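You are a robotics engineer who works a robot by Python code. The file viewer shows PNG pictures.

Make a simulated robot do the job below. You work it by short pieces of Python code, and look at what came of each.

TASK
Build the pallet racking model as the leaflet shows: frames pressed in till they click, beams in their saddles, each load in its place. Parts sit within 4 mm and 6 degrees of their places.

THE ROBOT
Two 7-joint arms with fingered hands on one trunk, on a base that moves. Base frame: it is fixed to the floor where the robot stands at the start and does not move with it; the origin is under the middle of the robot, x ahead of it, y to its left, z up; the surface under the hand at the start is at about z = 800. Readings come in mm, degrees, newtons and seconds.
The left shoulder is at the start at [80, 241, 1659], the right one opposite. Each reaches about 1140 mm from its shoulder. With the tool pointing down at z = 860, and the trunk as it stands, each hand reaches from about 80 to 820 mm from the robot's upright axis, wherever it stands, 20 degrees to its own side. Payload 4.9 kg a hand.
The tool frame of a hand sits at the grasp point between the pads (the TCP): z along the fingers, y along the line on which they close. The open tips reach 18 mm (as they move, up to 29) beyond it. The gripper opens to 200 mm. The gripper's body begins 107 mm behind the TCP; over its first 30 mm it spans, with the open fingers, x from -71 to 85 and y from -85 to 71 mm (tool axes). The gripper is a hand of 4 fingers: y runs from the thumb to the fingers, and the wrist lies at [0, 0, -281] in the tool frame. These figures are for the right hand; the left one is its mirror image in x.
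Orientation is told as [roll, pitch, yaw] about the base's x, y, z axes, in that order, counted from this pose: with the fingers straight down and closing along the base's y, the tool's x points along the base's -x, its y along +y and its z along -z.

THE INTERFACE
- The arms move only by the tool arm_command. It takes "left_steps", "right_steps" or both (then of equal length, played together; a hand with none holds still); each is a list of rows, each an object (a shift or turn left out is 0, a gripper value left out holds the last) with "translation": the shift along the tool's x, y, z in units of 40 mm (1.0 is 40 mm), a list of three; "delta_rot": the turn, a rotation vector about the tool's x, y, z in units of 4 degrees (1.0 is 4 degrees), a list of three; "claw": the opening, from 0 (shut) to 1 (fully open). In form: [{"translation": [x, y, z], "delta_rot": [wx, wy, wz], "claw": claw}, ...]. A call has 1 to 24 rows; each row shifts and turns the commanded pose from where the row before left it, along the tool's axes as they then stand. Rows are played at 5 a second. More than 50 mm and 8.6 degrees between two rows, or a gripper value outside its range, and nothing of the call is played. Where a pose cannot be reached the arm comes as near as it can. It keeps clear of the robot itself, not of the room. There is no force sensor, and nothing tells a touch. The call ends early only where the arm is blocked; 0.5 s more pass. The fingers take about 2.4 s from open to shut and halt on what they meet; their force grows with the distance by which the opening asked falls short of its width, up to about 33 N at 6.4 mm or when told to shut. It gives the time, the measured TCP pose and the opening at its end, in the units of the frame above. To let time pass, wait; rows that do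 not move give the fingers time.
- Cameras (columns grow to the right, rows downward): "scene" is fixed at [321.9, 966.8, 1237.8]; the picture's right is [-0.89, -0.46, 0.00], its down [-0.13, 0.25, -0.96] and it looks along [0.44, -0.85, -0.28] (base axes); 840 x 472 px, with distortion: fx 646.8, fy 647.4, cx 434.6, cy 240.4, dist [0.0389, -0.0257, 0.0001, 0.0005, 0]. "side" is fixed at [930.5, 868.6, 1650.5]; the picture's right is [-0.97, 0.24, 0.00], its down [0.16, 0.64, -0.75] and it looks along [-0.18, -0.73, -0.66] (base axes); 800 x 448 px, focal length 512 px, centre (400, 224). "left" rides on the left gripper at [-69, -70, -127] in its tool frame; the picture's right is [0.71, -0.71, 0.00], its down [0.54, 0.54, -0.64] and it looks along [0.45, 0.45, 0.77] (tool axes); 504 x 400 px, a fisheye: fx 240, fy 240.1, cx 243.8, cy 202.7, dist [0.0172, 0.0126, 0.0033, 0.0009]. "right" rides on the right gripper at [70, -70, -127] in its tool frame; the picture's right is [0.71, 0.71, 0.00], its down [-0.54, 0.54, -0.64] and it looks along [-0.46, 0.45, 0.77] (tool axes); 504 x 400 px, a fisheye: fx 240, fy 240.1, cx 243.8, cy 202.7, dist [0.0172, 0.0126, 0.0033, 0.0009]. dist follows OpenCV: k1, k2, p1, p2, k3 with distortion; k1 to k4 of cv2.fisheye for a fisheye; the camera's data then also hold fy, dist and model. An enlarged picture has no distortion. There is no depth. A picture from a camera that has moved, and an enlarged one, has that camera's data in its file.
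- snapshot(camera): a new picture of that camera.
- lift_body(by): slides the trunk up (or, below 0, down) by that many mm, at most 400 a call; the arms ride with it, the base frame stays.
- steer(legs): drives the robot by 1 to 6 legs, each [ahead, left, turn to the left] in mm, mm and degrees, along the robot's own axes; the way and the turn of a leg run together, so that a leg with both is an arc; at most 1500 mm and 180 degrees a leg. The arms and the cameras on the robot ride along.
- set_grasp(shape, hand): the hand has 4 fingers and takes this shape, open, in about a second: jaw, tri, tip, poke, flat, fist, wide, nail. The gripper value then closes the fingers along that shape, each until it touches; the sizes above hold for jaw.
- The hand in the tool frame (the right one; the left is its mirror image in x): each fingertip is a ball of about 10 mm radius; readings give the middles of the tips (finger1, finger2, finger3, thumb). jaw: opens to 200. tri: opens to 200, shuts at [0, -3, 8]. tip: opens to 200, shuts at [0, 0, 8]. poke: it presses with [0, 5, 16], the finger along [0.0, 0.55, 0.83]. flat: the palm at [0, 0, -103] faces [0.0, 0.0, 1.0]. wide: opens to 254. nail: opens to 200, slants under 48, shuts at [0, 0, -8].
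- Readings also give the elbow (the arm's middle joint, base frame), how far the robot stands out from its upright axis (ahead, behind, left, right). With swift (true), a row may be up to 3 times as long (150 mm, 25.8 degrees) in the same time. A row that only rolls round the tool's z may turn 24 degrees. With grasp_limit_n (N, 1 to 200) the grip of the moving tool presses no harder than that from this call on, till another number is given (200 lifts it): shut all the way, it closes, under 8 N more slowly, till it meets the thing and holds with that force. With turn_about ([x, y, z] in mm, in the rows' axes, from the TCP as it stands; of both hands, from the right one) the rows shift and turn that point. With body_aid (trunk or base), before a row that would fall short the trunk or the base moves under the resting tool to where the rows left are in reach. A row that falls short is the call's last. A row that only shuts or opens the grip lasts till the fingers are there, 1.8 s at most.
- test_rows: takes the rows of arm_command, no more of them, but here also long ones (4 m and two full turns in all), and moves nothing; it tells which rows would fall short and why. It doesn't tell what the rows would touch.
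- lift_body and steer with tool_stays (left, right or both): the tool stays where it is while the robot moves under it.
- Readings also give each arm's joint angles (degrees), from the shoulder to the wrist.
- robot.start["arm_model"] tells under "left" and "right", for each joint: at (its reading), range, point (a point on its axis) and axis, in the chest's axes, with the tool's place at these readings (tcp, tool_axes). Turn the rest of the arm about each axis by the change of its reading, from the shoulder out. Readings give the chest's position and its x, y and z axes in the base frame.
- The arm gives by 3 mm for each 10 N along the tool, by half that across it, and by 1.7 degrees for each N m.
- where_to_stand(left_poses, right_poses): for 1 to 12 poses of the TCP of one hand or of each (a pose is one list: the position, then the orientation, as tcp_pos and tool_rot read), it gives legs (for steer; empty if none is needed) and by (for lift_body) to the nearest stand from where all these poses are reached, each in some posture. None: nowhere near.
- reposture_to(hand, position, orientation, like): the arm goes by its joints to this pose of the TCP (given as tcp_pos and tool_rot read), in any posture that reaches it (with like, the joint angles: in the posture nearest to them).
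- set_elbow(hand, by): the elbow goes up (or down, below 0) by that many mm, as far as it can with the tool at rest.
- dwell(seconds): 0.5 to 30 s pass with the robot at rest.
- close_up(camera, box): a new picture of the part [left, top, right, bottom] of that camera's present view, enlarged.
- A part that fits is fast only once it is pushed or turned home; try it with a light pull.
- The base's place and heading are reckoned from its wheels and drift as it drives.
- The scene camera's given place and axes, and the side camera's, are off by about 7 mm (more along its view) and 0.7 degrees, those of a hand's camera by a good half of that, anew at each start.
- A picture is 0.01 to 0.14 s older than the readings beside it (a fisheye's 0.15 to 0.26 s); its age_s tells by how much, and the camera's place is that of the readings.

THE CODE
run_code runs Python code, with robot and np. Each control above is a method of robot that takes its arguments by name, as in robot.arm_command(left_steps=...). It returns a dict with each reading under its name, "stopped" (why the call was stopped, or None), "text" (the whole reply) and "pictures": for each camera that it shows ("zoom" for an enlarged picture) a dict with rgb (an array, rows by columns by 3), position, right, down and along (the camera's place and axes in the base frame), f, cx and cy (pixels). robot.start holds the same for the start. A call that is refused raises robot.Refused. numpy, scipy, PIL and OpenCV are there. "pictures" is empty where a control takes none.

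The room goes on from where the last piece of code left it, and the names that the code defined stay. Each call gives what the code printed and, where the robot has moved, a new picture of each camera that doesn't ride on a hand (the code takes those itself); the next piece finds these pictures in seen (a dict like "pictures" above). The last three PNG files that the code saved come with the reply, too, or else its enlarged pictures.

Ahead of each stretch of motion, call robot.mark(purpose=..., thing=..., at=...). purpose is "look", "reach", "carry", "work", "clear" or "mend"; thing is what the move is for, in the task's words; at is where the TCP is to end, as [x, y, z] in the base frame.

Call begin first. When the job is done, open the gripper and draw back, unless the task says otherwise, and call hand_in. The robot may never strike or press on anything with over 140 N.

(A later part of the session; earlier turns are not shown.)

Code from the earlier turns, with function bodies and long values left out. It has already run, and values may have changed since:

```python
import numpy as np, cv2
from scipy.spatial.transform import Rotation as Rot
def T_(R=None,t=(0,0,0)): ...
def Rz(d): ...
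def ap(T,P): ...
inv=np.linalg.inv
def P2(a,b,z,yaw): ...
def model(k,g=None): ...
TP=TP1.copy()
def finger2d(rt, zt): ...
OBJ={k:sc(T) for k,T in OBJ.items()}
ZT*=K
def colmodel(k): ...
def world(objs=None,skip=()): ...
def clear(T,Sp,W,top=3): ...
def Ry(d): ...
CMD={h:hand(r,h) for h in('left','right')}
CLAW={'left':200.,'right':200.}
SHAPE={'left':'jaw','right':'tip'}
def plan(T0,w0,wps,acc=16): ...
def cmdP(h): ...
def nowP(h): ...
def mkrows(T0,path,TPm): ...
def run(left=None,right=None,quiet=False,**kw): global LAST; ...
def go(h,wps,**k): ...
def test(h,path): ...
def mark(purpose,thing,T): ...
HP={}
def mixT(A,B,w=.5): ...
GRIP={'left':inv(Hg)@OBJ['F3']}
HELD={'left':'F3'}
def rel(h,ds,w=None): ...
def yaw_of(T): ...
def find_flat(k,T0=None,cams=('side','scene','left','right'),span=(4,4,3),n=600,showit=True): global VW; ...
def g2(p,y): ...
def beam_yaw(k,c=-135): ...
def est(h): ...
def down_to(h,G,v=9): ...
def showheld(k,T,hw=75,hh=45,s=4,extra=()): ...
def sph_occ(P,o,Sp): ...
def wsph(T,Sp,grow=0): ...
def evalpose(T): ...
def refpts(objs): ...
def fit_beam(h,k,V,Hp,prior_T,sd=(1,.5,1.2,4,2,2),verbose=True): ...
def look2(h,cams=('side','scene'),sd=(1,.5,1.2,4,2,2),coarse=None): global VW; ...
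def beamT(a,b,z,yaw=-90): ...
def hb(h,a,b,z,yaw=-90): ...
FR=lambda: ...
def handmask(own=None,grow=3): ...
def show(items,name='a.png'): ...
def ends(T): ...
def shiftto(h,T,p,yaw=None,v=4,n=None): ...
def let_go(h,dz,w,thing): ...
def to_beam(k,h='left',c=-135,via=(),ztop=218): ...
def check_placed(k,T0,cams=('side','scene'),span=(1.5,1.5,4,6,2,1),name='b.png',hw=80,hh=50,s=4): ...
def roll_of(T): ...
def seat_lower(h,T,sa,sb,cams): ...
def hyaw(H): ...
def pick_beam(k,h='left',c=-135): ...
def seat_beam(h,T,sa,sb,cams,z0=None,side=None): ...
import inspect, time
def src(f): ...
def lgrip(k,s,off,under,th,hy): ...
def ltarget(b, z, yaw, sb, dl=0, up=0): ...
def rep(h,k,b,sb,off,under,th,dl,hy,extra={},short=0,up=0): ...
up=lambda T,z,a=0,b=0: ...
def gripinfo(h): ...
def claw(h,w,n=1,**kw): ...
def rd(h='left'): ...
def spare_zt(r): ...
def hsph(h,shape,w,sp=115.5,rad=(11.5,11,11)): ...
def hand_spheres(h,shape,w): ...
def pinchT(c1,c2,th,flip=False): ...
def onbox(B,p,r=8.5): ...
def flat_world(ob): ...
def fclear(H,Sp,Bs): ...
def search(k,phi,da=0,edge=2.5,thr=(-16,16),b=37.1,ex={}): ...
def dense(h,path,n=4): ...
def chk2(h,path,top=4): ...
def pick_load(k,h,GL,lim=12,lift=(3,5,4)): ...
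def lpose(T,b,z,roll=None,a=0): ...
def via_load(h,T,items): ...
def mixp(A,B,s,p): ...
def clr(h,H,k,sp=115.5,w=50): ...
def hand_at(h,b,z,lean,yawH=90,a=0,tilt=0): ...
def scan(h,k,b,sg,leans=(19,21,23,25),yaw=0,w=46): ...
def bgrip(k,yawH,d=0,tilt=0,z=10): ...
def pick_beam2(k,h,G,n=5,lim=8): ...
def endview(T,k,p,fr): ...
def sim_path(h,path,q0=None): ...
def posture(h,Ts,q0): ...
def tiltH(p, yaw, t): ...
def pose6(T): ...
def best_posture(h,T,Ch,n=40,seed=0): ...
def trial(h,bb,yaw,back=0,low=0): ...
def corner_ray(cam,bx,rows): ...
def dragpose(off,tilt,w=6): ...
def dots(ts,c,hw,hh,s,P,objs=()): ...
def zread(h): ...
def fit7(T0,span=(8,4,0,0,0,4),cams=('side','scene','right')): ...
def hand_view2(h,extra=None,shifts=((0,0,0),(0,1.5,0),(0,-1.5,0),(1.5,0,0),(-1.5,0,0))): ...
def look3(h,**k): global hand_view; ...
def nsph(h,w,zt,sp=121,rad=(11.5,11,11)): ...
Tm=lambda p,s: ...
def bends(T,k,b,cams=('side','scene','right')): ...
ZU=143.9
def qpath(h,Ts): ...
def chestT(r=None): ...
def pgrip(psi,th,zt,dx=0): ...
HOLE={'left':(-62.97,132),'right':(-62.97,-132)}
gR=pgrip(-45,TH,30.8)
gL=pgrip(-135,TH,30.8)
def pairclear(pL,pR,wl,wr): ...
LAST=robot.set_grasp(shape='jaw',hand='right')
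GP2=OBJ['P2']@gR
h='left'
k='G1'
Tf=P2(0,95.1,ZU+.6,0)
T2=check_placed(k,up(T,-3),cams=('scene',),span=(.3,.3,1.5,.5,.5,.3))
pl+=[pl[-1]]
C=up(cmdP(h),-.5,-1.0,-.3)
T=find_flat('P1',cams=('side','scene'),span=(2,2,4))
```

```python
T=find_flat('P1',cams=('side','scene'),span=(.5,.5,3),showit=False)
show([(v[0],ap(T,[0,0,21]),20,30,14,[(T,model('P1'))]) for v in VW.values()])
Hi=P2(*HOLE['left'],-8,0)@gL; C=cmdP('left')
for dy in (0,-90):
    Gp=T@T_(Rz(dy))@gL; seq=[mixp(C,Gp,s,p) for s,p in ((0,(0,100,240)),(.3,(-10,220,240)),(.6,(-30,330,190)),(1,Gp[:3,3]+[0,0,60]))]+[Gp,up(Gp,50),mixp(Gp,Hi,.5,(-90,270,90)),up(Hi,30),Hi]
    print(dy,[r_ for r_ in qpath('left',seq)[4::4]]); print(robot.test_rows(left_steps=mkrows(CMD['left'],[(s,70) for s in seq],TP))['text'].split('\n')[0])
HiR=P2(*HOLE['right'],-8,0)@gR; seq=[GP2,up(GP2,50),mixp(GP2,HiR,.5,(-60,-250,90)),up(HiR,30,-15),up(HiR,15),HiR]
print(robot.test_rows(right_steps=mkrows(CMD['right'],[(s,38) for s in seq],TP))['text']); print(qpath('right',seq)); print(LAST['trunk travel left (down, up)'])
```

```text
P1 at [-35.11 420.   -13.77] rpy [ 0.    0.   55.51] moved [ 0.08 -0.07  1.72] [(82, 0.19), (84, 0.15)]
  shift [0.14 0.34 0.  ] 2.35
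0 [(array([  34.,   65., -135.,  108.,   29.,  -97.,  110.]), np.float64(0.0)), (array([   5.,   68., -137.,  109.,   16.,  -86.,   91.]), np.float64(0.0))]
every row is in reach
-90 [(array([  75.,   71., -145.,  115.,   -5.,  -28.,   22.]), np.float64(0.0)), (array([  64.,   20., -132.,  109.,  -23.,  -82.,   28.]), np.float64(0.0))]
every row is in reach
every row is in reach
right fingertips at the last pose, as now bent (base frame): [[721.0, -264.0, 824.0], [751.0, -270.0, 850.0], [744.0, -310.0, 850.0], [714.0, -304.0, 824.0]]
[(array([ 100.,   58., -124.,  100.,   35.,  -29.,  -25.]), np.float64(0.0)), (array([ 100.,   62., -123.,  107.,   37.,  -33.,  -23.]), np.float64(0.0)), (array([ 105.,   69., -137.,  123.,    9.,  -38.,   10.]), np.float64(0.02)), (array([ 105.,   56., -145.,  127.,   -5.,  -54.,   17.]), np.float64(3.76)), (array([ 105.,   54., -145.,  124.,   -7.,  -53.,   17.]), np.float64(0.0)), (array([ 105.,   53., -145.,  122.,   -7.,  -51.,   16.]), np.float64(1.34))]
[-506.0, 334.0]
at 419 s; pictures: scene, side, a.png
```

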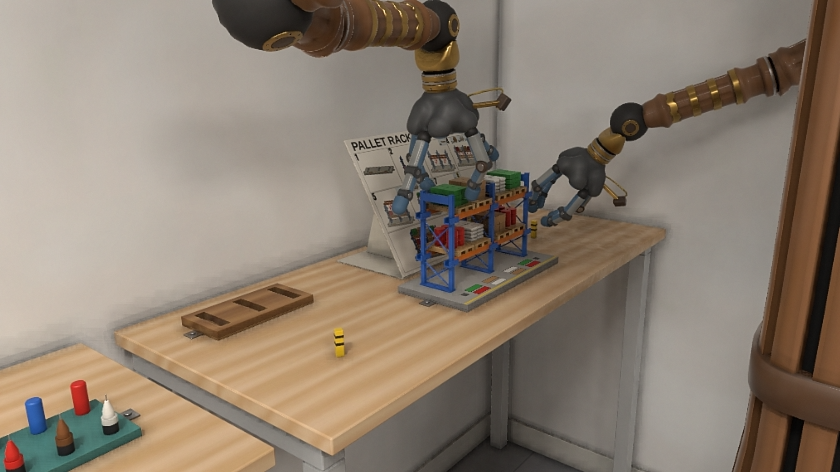

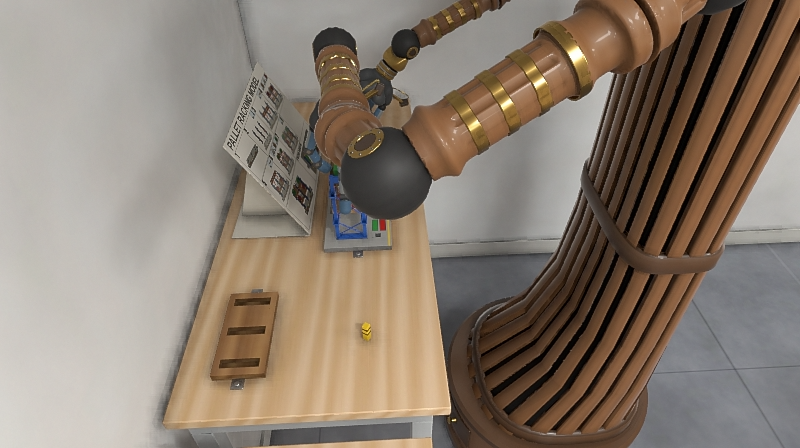

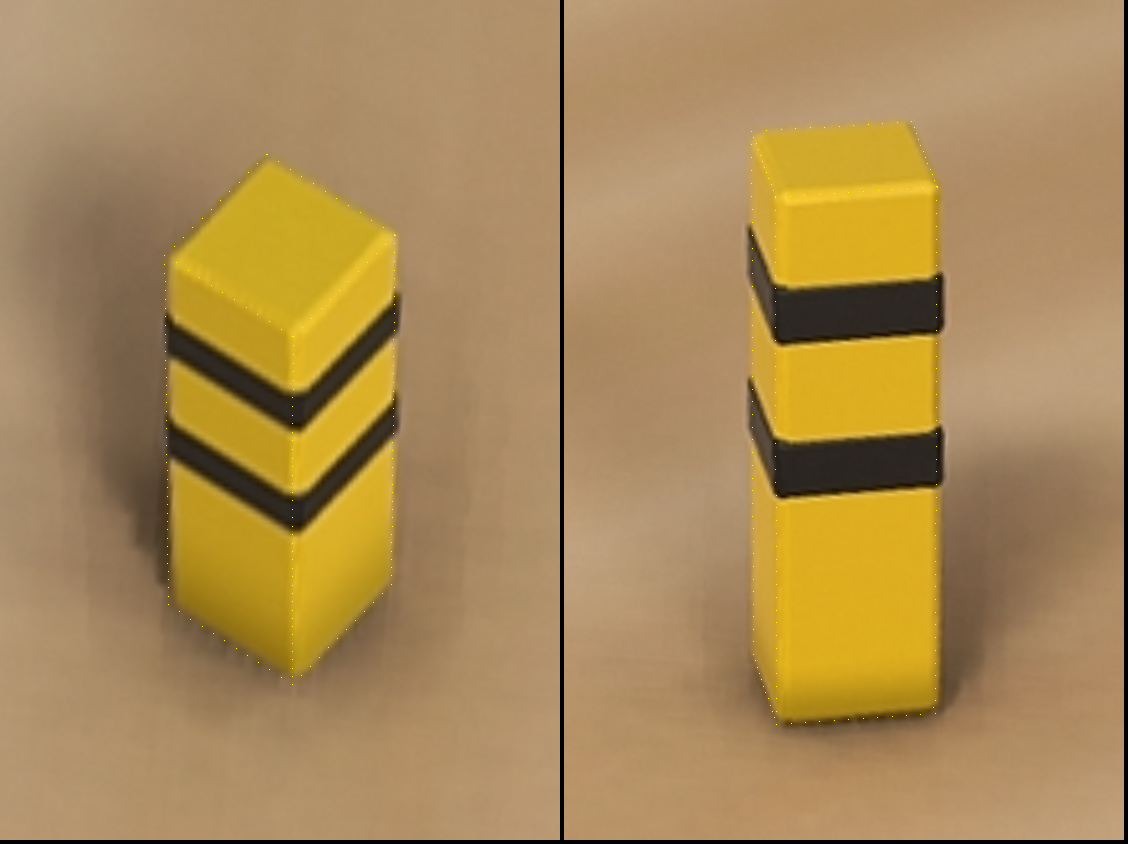

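```python
OBJ['P1']=T; TH=45; gR=pgrip(-45,TH,29.6); gL=pgrip(-135,TH,29.6)
GP1=OBJ['P1']@gL; St=T_(t=-GP1[:3,2]*55+[0,0,75])@GP1; C=cmdP('left'); print(St[:3,3])
pL=go('left',[(up(C,52),None,24,24),(mixp(C,St,.3,(-15,260,255)),None,46,60),(St,None,44,0)])
chk2('left',pL,5); test('left',pL)
mark('reach','post, left',GP1)
run(left=pL)
LAST=robot.set_grasp(shape='jaw',hand='left'); SHAPE['left']='jaw'; CLAW['left']=200
for k_ in ('G1','N1','W2','G2'): OBJ[k_]=check_placed(k_,OBJ[k_],cams=('side','scene'),span=(1,1,.5,.5,.5,.5))
T=find_flat('P2',cams=('side','scene','right'),span=(1.5,1.5,3),showit=False)
show([(v[0],ap(T,[0,0,21]),35,35,9,[(T,model('P2'))]) for c_,v in VW.items() if c_!='side']); print(est('right')[:3,3],HP.get('right',np.eye(4))[:3,3],cmdP('right')[:3,3])
```

```text
[-60.34 383.28 135.37]
left 13 rows [(6.0, 'G1', 1.5, 0.0), (19.7, 'F1', 2.5, 8.25), (28.3, 'B2', 1.5, 0.0), (29.0, 'B3', 3.5, 0.0), (30.5, 'N1', 1.5, 0.25)] other hand 222.0
every row is in reach
left fingertips at the last pose, as now bent (base frame): [[846.0, 87.0, 886.0], [872.0, 215.0, 966.0], [805.0, 334.0, 1028.0], [797.0, 228.0, 922.0]]
t 421.9 rows 13
left tcp [-60.19 383.56 136.13] rpy [ 35.3   30.18 -69.91] err [0.15 0.28 0.76] [-0.12  0.07  0.21] w 70.3 q [27.0, 73.0, -131.0, 122.0, 39.0, -112.0, 120.0] elbow [-83. 583. 518.]
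G1 at [ -1.72  97.69 145.41] rpy [-0.08 -0.76  0.11] moved [-1.02  1.53  0.95 -0.14 -1.    0.32] [(10, 0.07), (92, 0.1)]
N1 at [ -3.    42.01 145.56] rpy [ 0.06 -0.1   0.41] moved [-3.72  5.62  1.65  0.11 -0.32  0.09] [(218, 0.09)]
W2 at [ -4.36 -28.75 146.1 ] rpy [ 0.18 -0.04  0.36] moved [-4.18  7.54  1.75  0.85  0.07  0.77] [(233, 0.06)]
G2 at [ -0.18 -93.83 144.53] rpy [-0.32 -0.46  0.19] moved [-0.12 -0.27 -0.02 -0.28 -0.21 -0.2 ] [(76, 0.15), (241, 0.11)]
right view 706 / 765 med 0.109 tcp [  20.18 -313.07   58.94] - reading [0.54 1.83 0.25] 
P2 at [  43.6  -310.63  -13.77] rpy [0.   0.   8.18] moved [ 0.07 -0.08  0.33] [(85, 0.15), (90, 0.16)]
  shift [-0.06  0.08  0.  ] -0.5
[  19.89 -313.89   58.72] [  20.18 -313.07   58.94] [  19.52 -314.39   58.14]
at 423 s; pictures: scene, side, b.png, a.png
```

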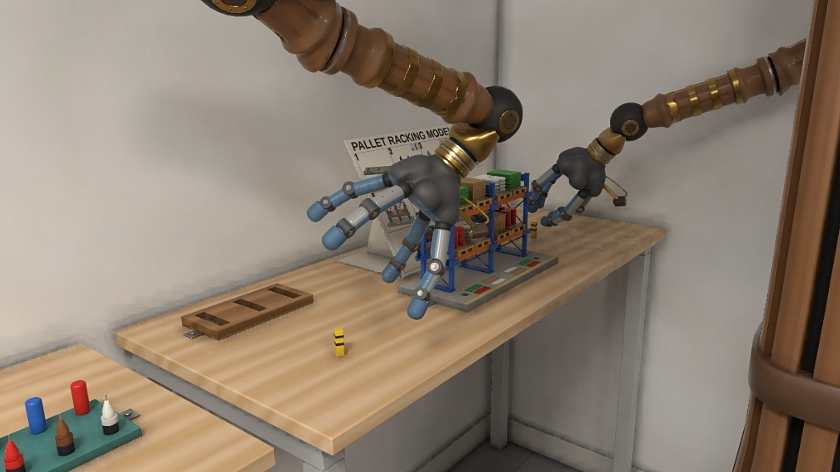

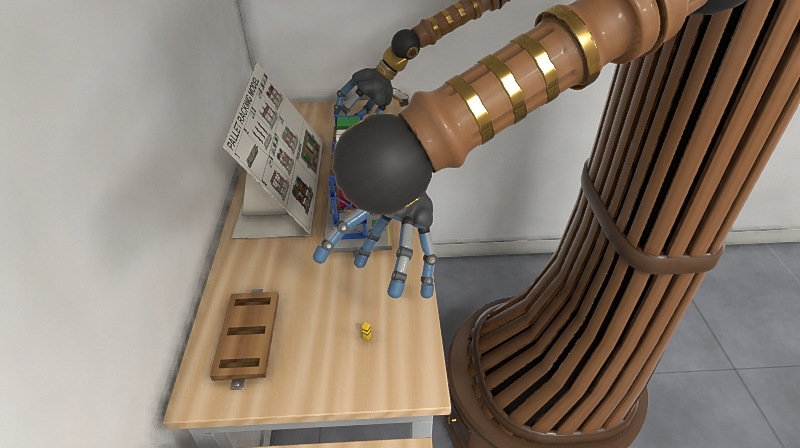

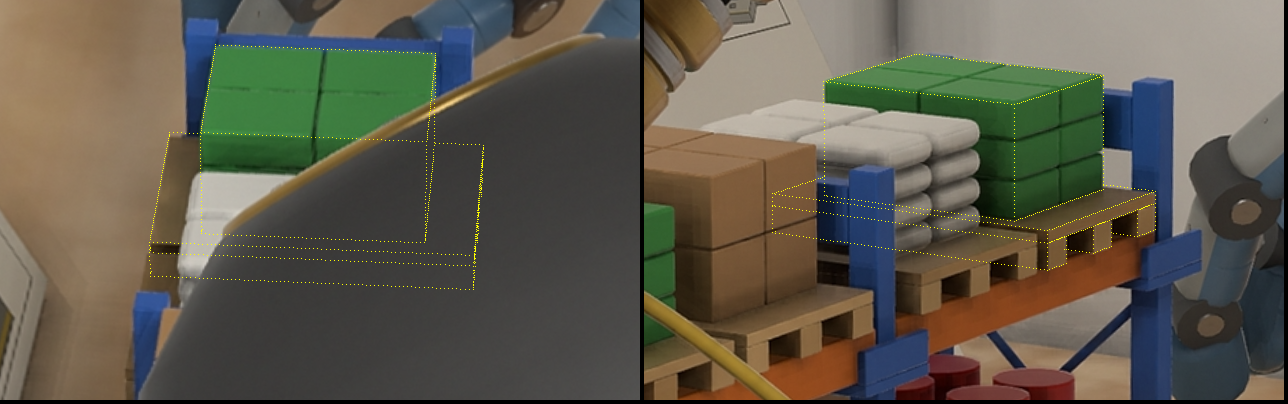

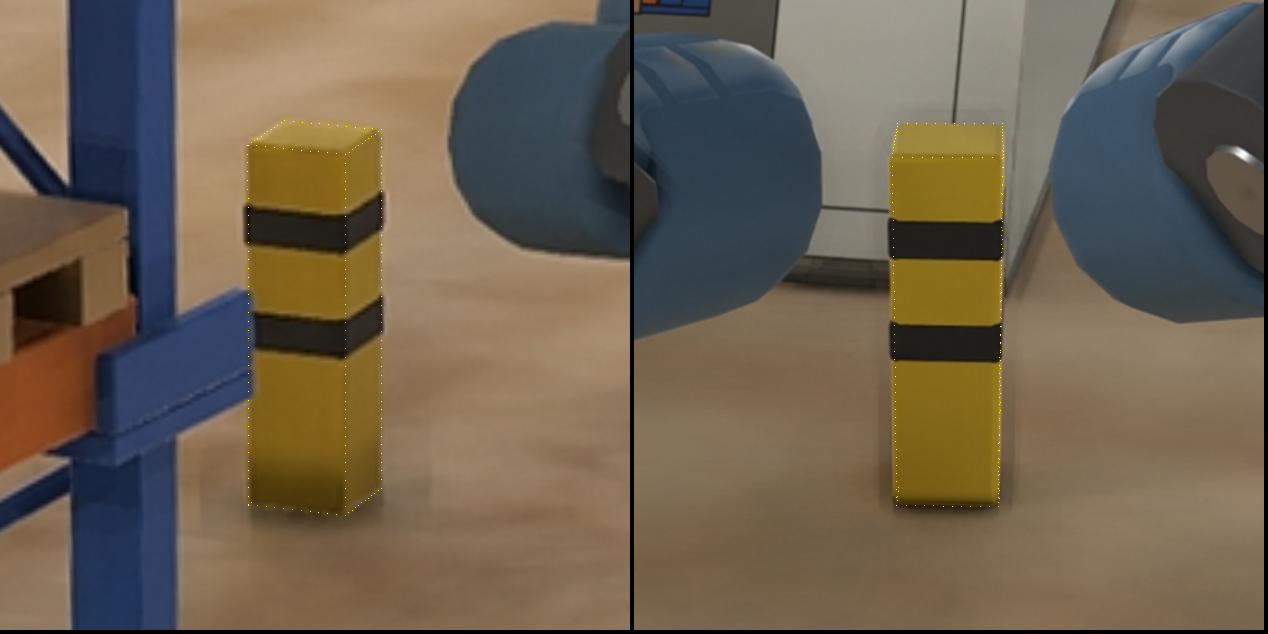

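```python
OBJ['G1']=P2(.33,94.54,144.2,-.36); OBJ['N1']=P2(.35,36.63,144.2,.6); OBJ['W2']=P2(.48,-36.47,144.3,.4); OBJ['G2']=P2(.08,-94.38,144.4,0)
GP2=OBJ['P2']@gR; E=mixT(est('right'),HP['right'],.6); Gc=GP2@inv(E)@cmdP('right')
pR=go('right',[(T_(t=-Gc[:3,2]*14+[0,0,3])@Gc,40,7,6),(Gc,40,4,0)]); pR+=[pR[-1]]*2
Hp1=T_(t=-GP1[:3,2]*30+[0,0,10])@GP1; C=cmdP('left')
pL=[(C,184),(C,168)]+plan(C,168,[(Hp1,40,8,0)]); pL+=[pL[-1]]*2
chk2('left',pL,3); chk2('right',pR,3)
mark('reach','post, right',GP2)
run(left=pL,right=pR); rd('right'); rd('left')
def postlook(h,k,cams=('side','scene'),span=(1.5,1.5,3)):
    T=find_flat(k,cams=cams+(h,),span=span,showit=False)
    show([(v[0],ap(T,[0,0,21]),35,35,8,[(T,model(k))]) for c_,v in VW.items()]); return T
T=postlook('right','P2',('scene',)); Hn=HP.get('right',est('right')); print(np.round((inv(T)@Hn)[:3,3],2),np.round(gR[:3,3],2))
```

```text
left 15 rows [(25.3, 'P1', 3.5, 12.75), (35.7, 'table', 3.5, 12.75), (110.2, 'plate', 5.0, 12.75)] other hand 450.8
right 11 rows [(3.6, 'table', 0.5, 8.75), (7.2, 'P2', 1.5, 7.75), (44.5, 'leaflet', 2.5, 8.75)] other hand 449.2
t 426.4 rows 15
left tcp [-49.12 398.85  53.23] rpy [ 35.3   30.08 -70.01] err [1.21 0.99 0.53] [-0.17 -0.06  0.22] w 42.9 q [26.0, 69.0, -137.0, 112.0, 34.0, -104.0, 119.0] elbow [-96. 575. 482.]
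right tcp [  38.37 -311.16   20.7 ] rpy [ 35.49 -29.82 -46.81] err [ 0.86  1.26 -0.01] [-0.25  0.22  0.13] w 40.0 q [104.0, 56.0, -126.0, 100.0, 32.0, -23.0, -25.0] elbow [-523. -415.  404.]
t 426.4 w 40.0 gap 39.0 z 8.0 spare 29.6 -29.3
t 426.4 w 42.9 gap 34.0 z 6.2 spare -26.0 25.9
right view 579 / 651 med 0.09 tcp [  38.98 -310.84   21.52] - reading [0.04 0.95 1.04] 
P2 at [  43.53 -310.5   -13.77] rpy [0.   0.   6.99] moved [-0.17  0.08  0.97] [(45, 0.17), (91, 0.11)]
  shift [-0.08  0.13  0.  ] -1.19
[-4.55  0.22 35.29] [-5.66  0.   35.26]
at 426 s; pictures: scene, side, a.png
```

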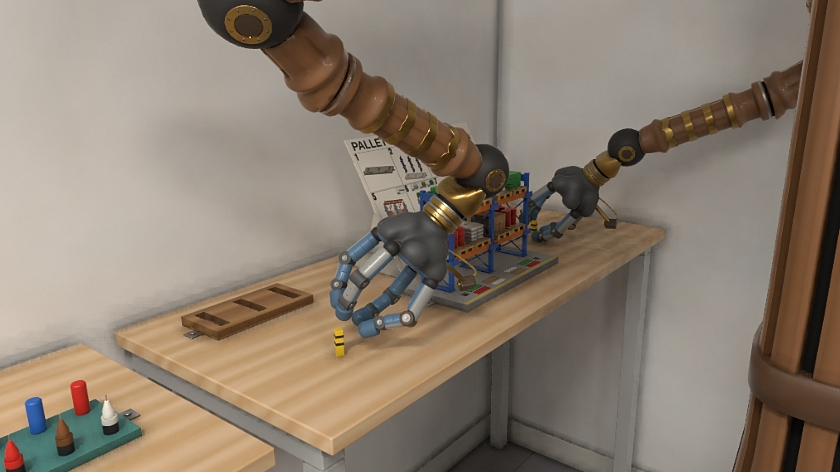

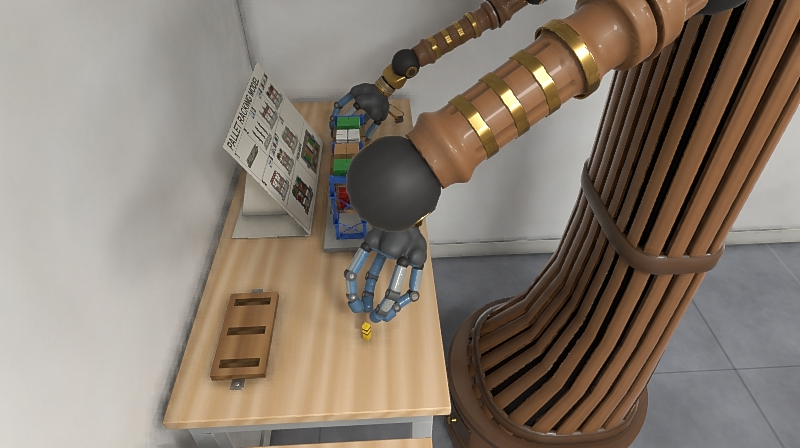

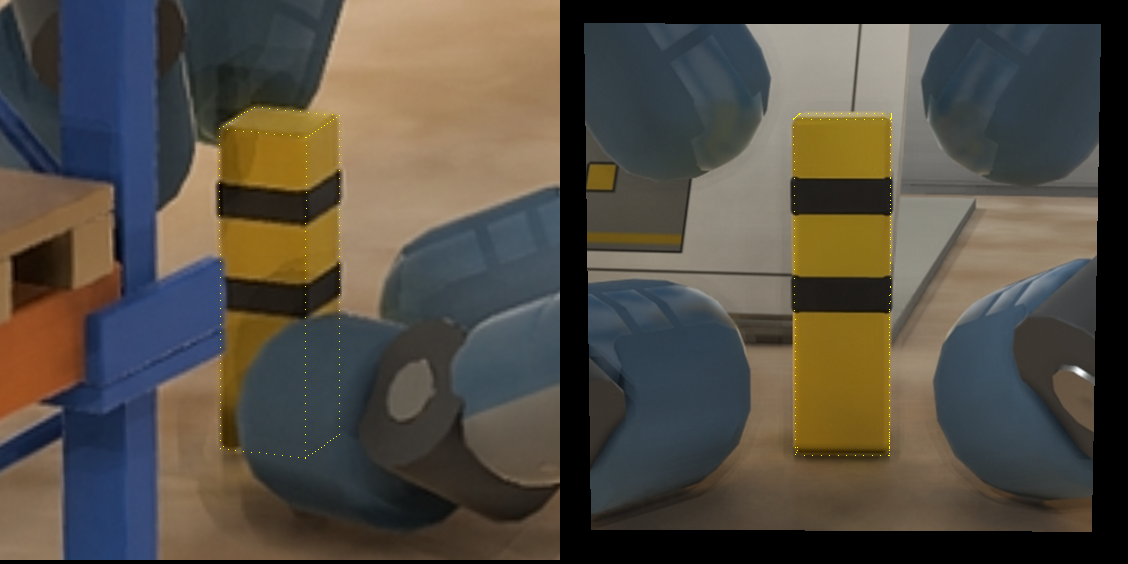

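```python
h='right'; k='P2'; OBJ[k]=P2(43.57,-310.56,ZT,8.0)
C=up(cmdP(h),0,-.7,-.1); Hn=up(Hn,0,-.7,-.1)
run(right=[(C,34),(C,0),(C,0),(C,0)],grasp_limit_n=4,quiet=True); rd(h); print(LAST['right_fingertips'])
HELD[h]=k; GRIP[h]=inv(Hn)@OBJ[k]
T=look3(h,cams=('scene',),sd=(1.5,1.5,1.5,5,8,5),coarse=(1.5,1.5,1,3,6,4)); show([(v[0],ap(T,[0,0,21]),35,35,9,[(T,model(k))]) for v in VW.values()])
```

```text
t 428.8 w 17.5 gap 15.2 z 7.8 spare 16.0 -18.1
[[16.0, -0.1, 7.2], [1.7, 18.9, 7.9], [-18.1, -1.3, 7.8], [0.1, -16.3, 7.7]]
right view 616 / 678 med 0.094 tcp [  37.87 -310.79   21.83] - reading [0.82 1.2  0.4 ] 
P2 at [  48.68 -309.48  -12.66] rpy [ -0.04 -10.68   5.92] vs prior [-0.05  0.    0.3   0.22  0.1   1.19] [('right', 66, 0.15), (None, 43, 0.21)]
at 429 s; pictures: scene, side, a.png
```

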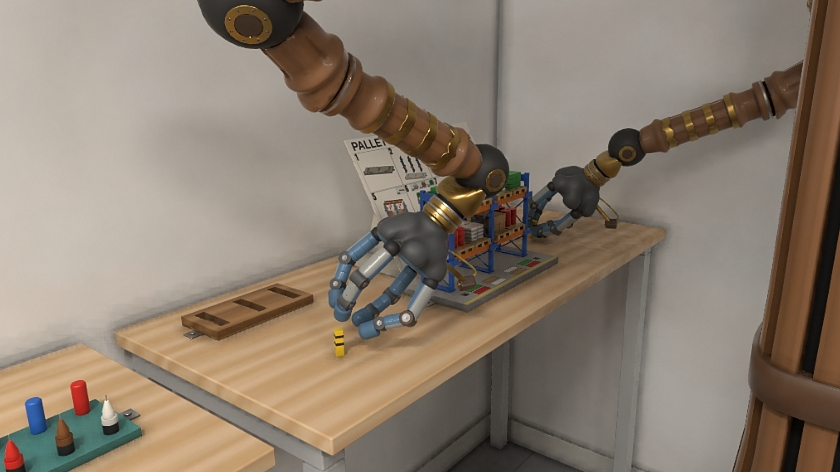

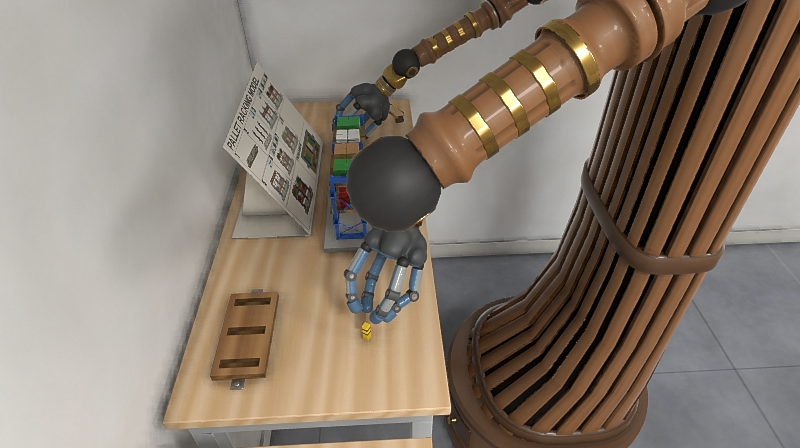

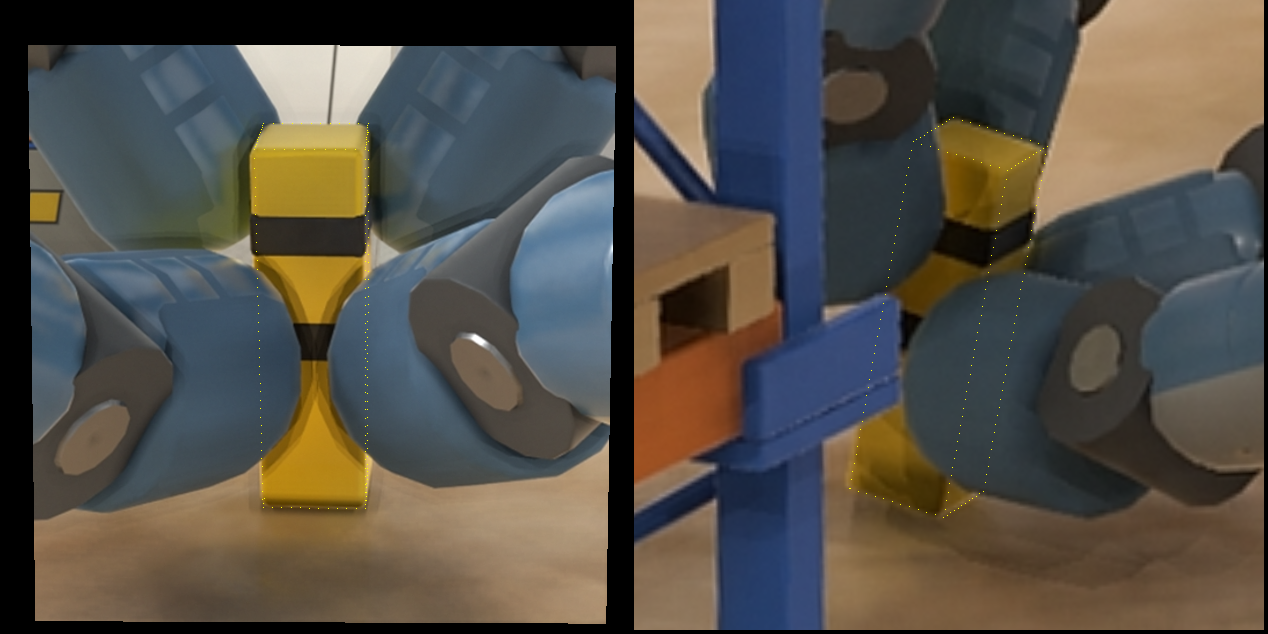

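```python
mark('carry','post, right',P2(*HOLE['right'],-8,0)@inv(GRIP[h]))
run(right=rel(h,[(0,0,3),(0,0,5),(-1,0,6),(0,0,0),(0,0,0)])); rd(h); print(LAST['right_fingertips'])
def postangle(h): return np.degrees(np.arccos(-GRIP[h][2,2]))
T=look3(h,cams=('scene',),sd=(1.5,1.5,1.5,5,8,5),coarse=(1.5,1.5,1,3,6,4)); print(postangle(h)); show([(v[0],ap(T,[0,0,21]),35,35,9,[(T,model(k))]) for v in VW.values()])
```

```text
t 430.1 rows 5
right tcp [  36.   -312.11   35.2 ] rpy [ 35.49 -29.82 -46.81] err [0.19 0.41 0.49] [-0.25  0.22  0.13] w 16.8 q [105.0, 57.0, -126.0, 102.0, 32.0, -24.0, -25.0] elbow [-528. -418.  413.]
t 430.1 w 16.8 gap 12.2 z 7.5 spare 14.8 -16.0
[[14.8, -0.3, 5.7], [1.1, 18.4, 7.3], [-16.0, -1.8, 7.1], [-0.9, -13.8, 7.7]]
right view 674 / 719 med 0.109 tcp [  37.21 -311.52   35.58] - reading [ 0.37  0.81 -0.06] 
P2 at [  52.12 -309.75    0.57] rpy [  2.4  -18.74  -8.37] vs prior [ 0.08 -0.1  -0.05 -1.11  0.39 -3.13] [('right', 61, 0.09), (None, 45, 0.17)]
26.539016448408578
at 430 s; pictures: scene, side, a.png
```

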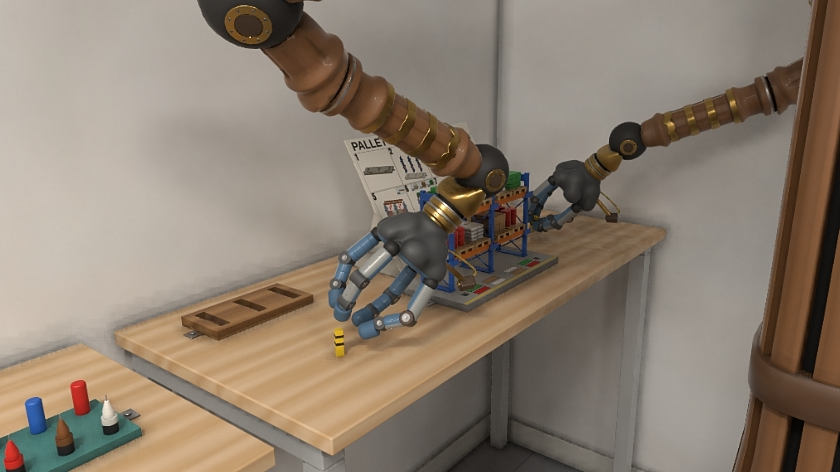

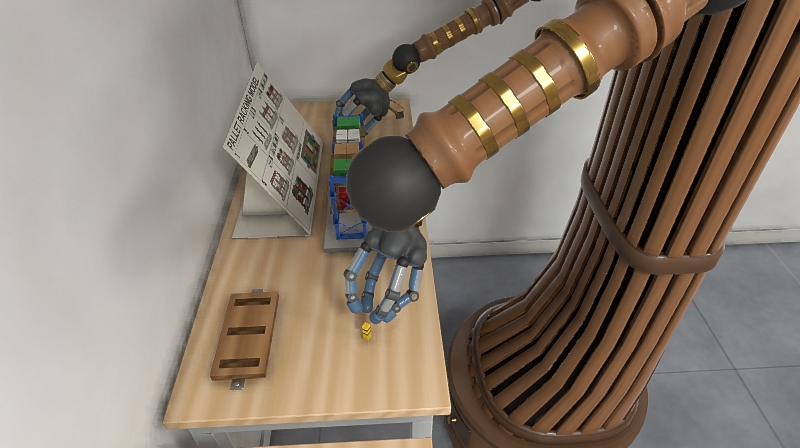

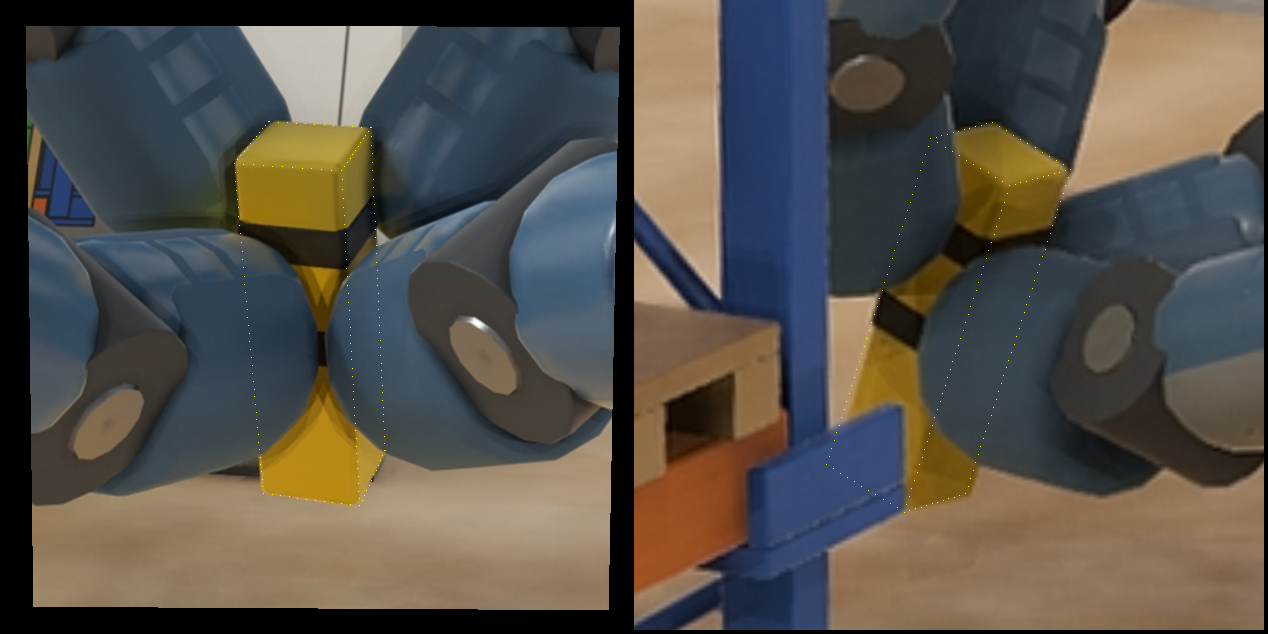

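```python
mark('look','post, left',cmdP('left'))
C=cmdP('left'); run(left=[(C,0)]*6,grasp_limit_n=4,quiet=True); rd('left'); print(LAST['left_fingertips']); rd('right'); print(LAST['right_fingertips'])
T=look3(h,cams=('scene',),sd=(2,2,2,8,10,15),coarse=(2,2,1.5,4,10,15)); print(postangle(h)); it=[(v[0],ap(T,[0,0,21]),35,35,8,[(T,model(k))]) for v in VW.values()]
c_=ap(nowP('left'),[0,0,8]); tl,_=hand_view2('left',extra=np.array([c_+d for d in np.vstack([np.eye(3),-np.eye(3)])*35])); show(it+[(tl,c_,35,35,8,[])])
```

```text
t 432.7 w 0.0 gap 0.9 z 9.6 spare -12.2 11.1
[[-12.2, 1.7, 9.2], [-0.1, 12.0, 9.1], [11.1, 1.2, 11.0], [0.0, -8.9, 10.2]]
t 432.7 w 16.6 gap 12.2 z 7.5 spare 15.1 -15.9
[[15.1, 0.4, 7.3], [1.1, 18.4, 7.3], [-15.9, -2.8, 7.4], [-0.9, -13.8, 7.7]]
right view 676 / 726 med 0.11 tcp [  37.06 -311.53   35.57] - reading [ 0.21  0.8  -0.08] 
P2 at [  52.43 -309.54    0.51] rpy [  4.17 -19.89 -12.18] vs prior [-0.32  0.04  0.08 -0.09 -0.7   1.39] [('right', 64, 0.14), (None, 46, 0.14)]
25.10434570611083
at 433 s; pictures: scene, side, a.png
```

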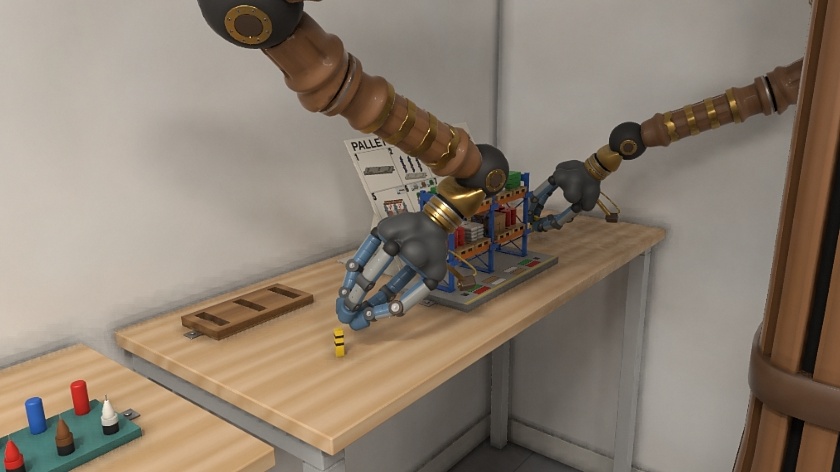

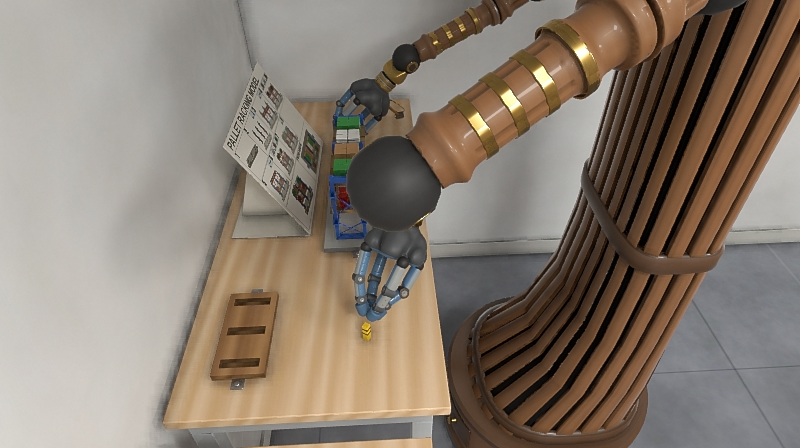

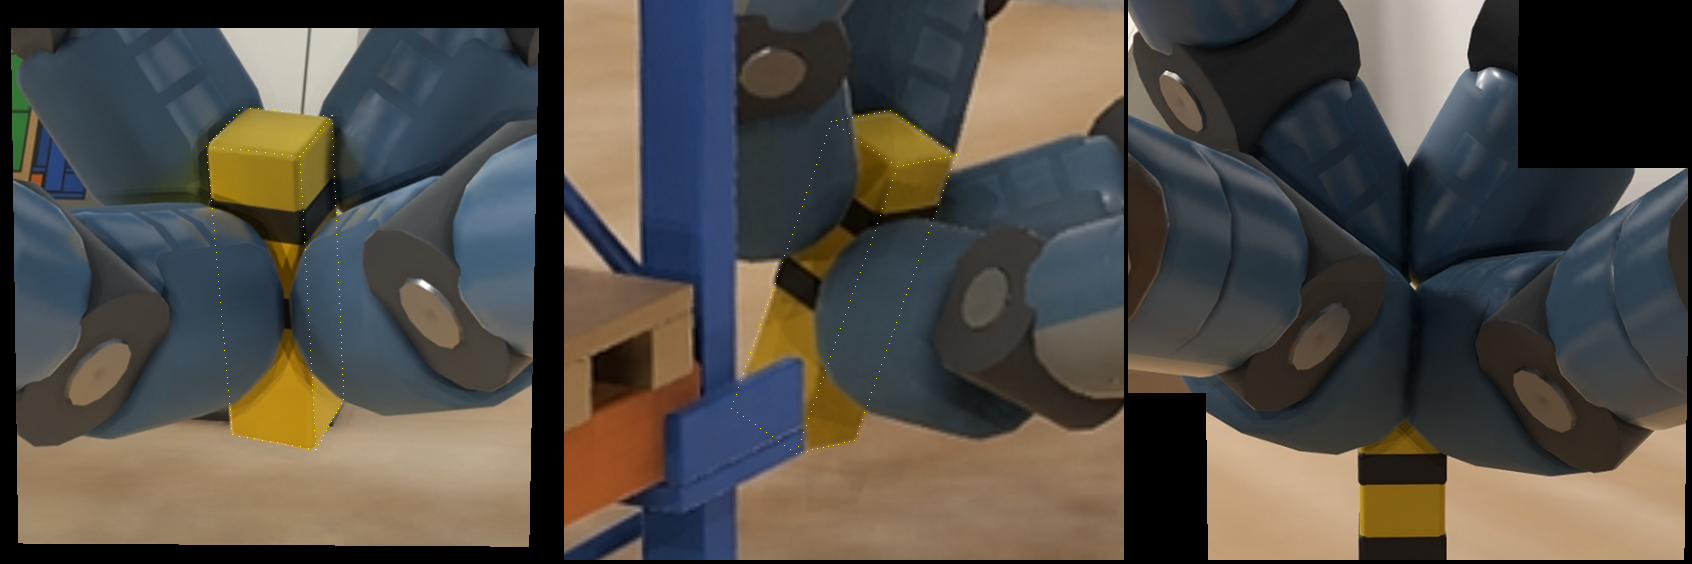

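```python
print(np.round(GRIP['right'],2))
def tsph(tips,sx):
    out=[]
    for i,t in enumerate(tips):
        t=np.array(t); d=np.array([(1,0),(0,1),(-1,0),(0,-1)][i],float)*[sx,1]; r=t[:2]@d; lat=t[:2]-r*d; P=finger2d(r,t[2])
        for j,n in enumerate((18,12,7)):
            for s in np.linspace(0,1,n):
                p=P[j]*(1-s)+P[j+1]*s; f=(j+s)/3; out.append([*(d*p[0]+lat*f),p[1],(11.5,11,11)[j] if (j<2 or s<.7) else 9.5,i+(.5 if j==2 else 0)])
    S=hsph('right' if sx==1 else 'left','jaw',20); return np.vstack([out,S[S[:,4]>=4]])
Sg=tsph(LAST['right_fingertips'],1)
for yw in (0,90):
  for tl in (0,-3,-6):
    for z in (2,-4,-8):
        Hi=P2(*HOLE['right'],z,0)@T_(Ry(tl))@T_(Rz(yw))@inv(GRIP['right']); ax=-Hi[:3,2]
        print(yw,tl,z,'dir',round(np.degrees(np.arctan2(ax[1],ax[0]))%360),'tilt',round(np.degrees(np.arccos(ax[2])),1),clear(Hi,Sg,world(skip=('P2',)),3),clear(Hi,hsph('right','jaw',22),world(skip=('P2',)),1))
```

```text
[[ -0.84   0.48  -0.26   9.55]
 [  0.38   0.86   0.34 -10.05]
 [  0.38   0.18  -0.91  35.74]
 [  0.     0.     0.     1.  ]]
0 0 2 dir 205 tilt 25.1 [(-5.5, 'F3', 2.5), (5.0, 'R1', 1.0), (7.0, 'B5', 1.0)] [(-8.2, 'F3', 2.5)]
0 0 -4 dir 205 tilt 25.1 [(-4.3, 'F3', 2.5), (5.6, 'R1', 1.0), (7.0, 'B5', 1.0)] [(-5.1, 'F3', 2.5)]
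0 0 -8 dir 205 tilt 25.1 [(-2.7, 'F3', 2.0), (6.1, 'R1', 1.0), (7.2, 'B5', 1.0)] [(-3.0, 'F3', 2.5)]
0 -3 2 dir 203 tilt 27.8 [(-3.5, 'F3', 2.5), (8.1, 'R1', 1.0), (10.0, 'B5', 1.0)] [(-7.3, 'F3', 2.5)]
0 -3 -4 dir 203 tilt 27.8 [(-3.3, 'F3', 2.5), (8.9, 'R1', 1.0), (10.0, 'B5', 1.0)] [(-5.6, 'F3', 2.5)]
0 -3 -8 dir 203 tilt 27.8 [(-2.4, 'F3', 2.0), (9.1, 'plate', 3.5), (9.6, 'R1', 1.0)] [(-3.7, 'F3', 2.5)]
0 -6 2 dir 201 tilt 30.6 [(-1.4, 'F3', 2.5), (11.0, 'R1', 1.0), (12.9, 'B5', 1.5)] [(-5.3, 'F3', 2.5)]
0 -6 -4 dir 201 tilt 30.6 [(-1.4, 'F3', 2.5), (12.2, 'R1', 1.0), (12.8, 'plate', 3.5)] [(-4.9, 'F3', 2.5)]
0 -6 -8 dir 201 tilt 30.6 [(-1.1, 'F3', 2.0), (8.8, 'plate', 3.5), (13.1, 'B5', 1.0)] [(-3.7, 'F3', 2.5)]
90 0 2 dir 295 tilt 25.1 [(-12.0, 'R1', 2.0), (-11.6, 'F3', 4.0), (-9.0, 'B5', 2.0)] [(-12.6, 'R1', 2.0)]
90 0 -4 dir 295 tilt 25.1 [(-12.8, 'R1', 2.0), (-10.9, 'B5', 2.0), (-10.1, 'F3', 4.0)] [(-13.2, 'R1', 2.0)]
90 0 -8 dir 295 tilt 25.1 [(-13.4, 'R1', 2.0), (-11.9, 'B5', 2.0), (-9.9, 'F3', 4.0)] [(-13.7, 'R1', 2.0)]
90 -3 2 dir 289 tilt 24.0 [(-11.6, 'F3', 4.0), (-11.0, 'R1', 2.0), (-8.8, 'G2', 2.0)] [(-11.9, 'R1', 2.0)]
90 -3 -4 dir 289 tilt 24.0 [(-12.0, 'R1', 2.0), (-11.6, 'F3', 4.0), (-8.0, 'B5', 2.0)] [(-11.6, 'F3', 4.0)]
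90 -3 -8 dir 289 tilt 24.0 [(-11.5, 'R1', 2.0), (-11.1, 'F3', 4.0), (-9.3, 'B5', 2.0)] [(-11.9, 'R1', 2.0)]
90 -6 2 dir 283 tilt 23.1 [(-14.6, 'B7', 2.0), (-10.6, 'F3', 4.0), (-9.8, 'G2', 2.0)] [(-14.2, 'B7', 2.0)]
90 -6 -4 dir 283 tilt 23.1 [(-14.0, 'B7', 2.0), (-11.9, 'F3', 2.0), (-9.4, 'R1', 2.0)] [(-14.0, 'B7', 2.0)]
90 -6 -8 dir 283 tilt 23.1 [(-13.7, 'B7', 2.0), (-12.5, 'F3', 2.0), (-10.5, 'R1', 2.0)] [(-13.7, 'B7', 2.0)]
at 433 s; pictures: none, as the robot has not moved
```

```python
def pgripB(psi,th,zc=37,xc=-1.2,s=13.3):
    t=np.radians(th); return pgrip(psi,th,zc-s*np.sin(t),xc-s*np.cos(t))
def tipsB(sx,ru=18.3,rl=10): return [(sx*rl,0,9),(0,ru,7.5),(-sx*ru,0,7.5),(0,-rl,9)]
for th in (26,29,32,35):
    for h_,k_,psi,sx in (('right','P2',-45,1),):
        g=pgripB(psi,th); S=tsph(tipsB(sx),sx); Sl=S[np.isin(np.floor(S[:,4]),(0,3))]
        post=[('post',np.eye(4),colmodel(k_))] 
        W_=world(skip=(k_,))
        out=[]
        for z in (3,-4,-9): out.append(clear(P2(*HOLE[h_],z,0)@g,S,W_,2))
        P_=ap(g,Sl[:,:3]); dd=np.linalg.norm(np.maximum(np.abs(P_-[0,0,20.7])-[5.75,5.75,20.7],0),axis=1)-Sl[:,3]
        print(th,out,'open',clear(P2(*HOLE[h_],-8,0)@g,hsph(h_,'jaw',28),W_,2),'lower pair to post',round(dd.min(),1),'table',clear(P2(35,-310,ZT,0)@g,hsph(h_,'jaw',36),W_,2))
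```

```text
26 [[(10.4, 'R1', 1.0), (12.3, 'F3', 2.5)], [(10.5, 'R1', 1.0), (12.4, 'B5', 1.0)], [(8.7, 'plate', 0.5), (10.7, 'R1', 1.0)]] open [(6.7, 'plate', 0.5), (7.0, 'R1', 1.0)] lower pair to post 3.9 table [(13.4, 'table', 3.5), (59.2, 'leaflet', 1.5)]
29 [[(11.7, 'R1', 1.0), (13.0, 'F3', 2.5)], [(12.0, 'R1', 1.0), (12.7, 'plate', 0.5)], [(7.7, 'plate', 0.5), (12.4, 'R1', 1.0)]] open [(5.3, 'plate', 3.5), (8.7, 'R1', 1.0)] lower pair to post 3.4 table [(11.9, 'table', 0.5), (59.5, 'leaflet', 1.5)]
32 [[(12.9, 'R1', 1.0), (13.6, 'F3', 2.5)], [(11.9, 'plate', 0.5), (13.5, 'R1', 1.0)], [(6.9, 'plate', 0.5), (14.2, 'R1', 1.0)]] open [(3.9, 'plate', 3.5), (10.3, 'R1', 1.0)] lower pair to post 2.8 table [(10.4, 'table', 3.5), (59.8, 'leaflet', 1.5)]
35 [[(13.9, 'R1', 1.0), (14.1, 'F3', 1.5)], [(11.0, 'plate', 0.5), (14.5, 'F3', 2.5)], [(6.0, 'plate', 3.5), (15.1, 'F3', 2.5)]] open [(2.5, 'plate', 3.5), (11.8, 'R1', 1.0)] lower pair to post 2.1 table [(8.9, 'table', 0.5), (60.2, 'leaflet', 1.5)]
at 433 s; pictures: none, as the robot has not moved
```

```python
T=OBJ[k]; zb=T[:3,2]; axr=np.cross(zb,[0,0,1]); Rr=Rot.from_rotvec(axr/np.linalg.norm(axr)*np.arccos(zb[2])).as_matrix()
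Tu=T_(Rr@T[:3,:3],(44,-310,ZT+4)); print(yaw_of(Tu))
mark('mend','post, right',Tu@inv(GRIP[h]))
pl=via_load(h,T,[(Tu,22,0)]); pl+=[pl[-1]]*2; chk2(h,pl,3)
run(right=pl); rd(h); print(LAST['right_fingertips'])
T=look3(h,cams=('scene',),sd=(1.5,1.5,1.5,4,4,6),coarse=(1,1,1,3,3,5)); print(postangle(h)); show([(v[0],ap(T,[0,0,21]),35,35,9,[(T,model(k))]) for v in VW.values()])
```

```text
-11.4453939486047
right 9 rows [(3.6, 'held-table', 6.75), (22.2, 'table', 3.5, 6.75), (42.2, 'held-leaflet', 0.0)] other hand 458.5
t 434.6 rows 9
right tcp [  40.06 -312.57   28.5 ] rpy [ 20.09 -15.32 -40.71] err [-0.22  0.43  0.43] [-0.08  0.06 -0.16] w 16.6 q [89.0, 66.0, -122.0, 100.0, 51.0, -41.0, -22.0] elbow [-425. -463.  474.]
t 434.6 w 16.6 gap 12.2 z 7.5 spare 15.1 -15.9
[[15.1, 0.4, 7.3], [1.1, 18.4, 7.3], [-15.9, -2.8, 7.4], [-0.9, -13.8, 7.7]]
right view 510 / 550 med 0.086 tcp [  41.89 -311.87   28.29] - reading [ 1.9  -0.04 -0.43] 
P2 at [  44.56 -310.23   -9.25] rpy [  0.34  -0.94 -13.64] vs prior [ 0.05 -0.05  0.22  0.24 -0.86  0.26] [('right', 55, 0.11), (None, 54, 0.12)]
24.29678756489118
at 435 s; pictures: scene, side, a.png
```

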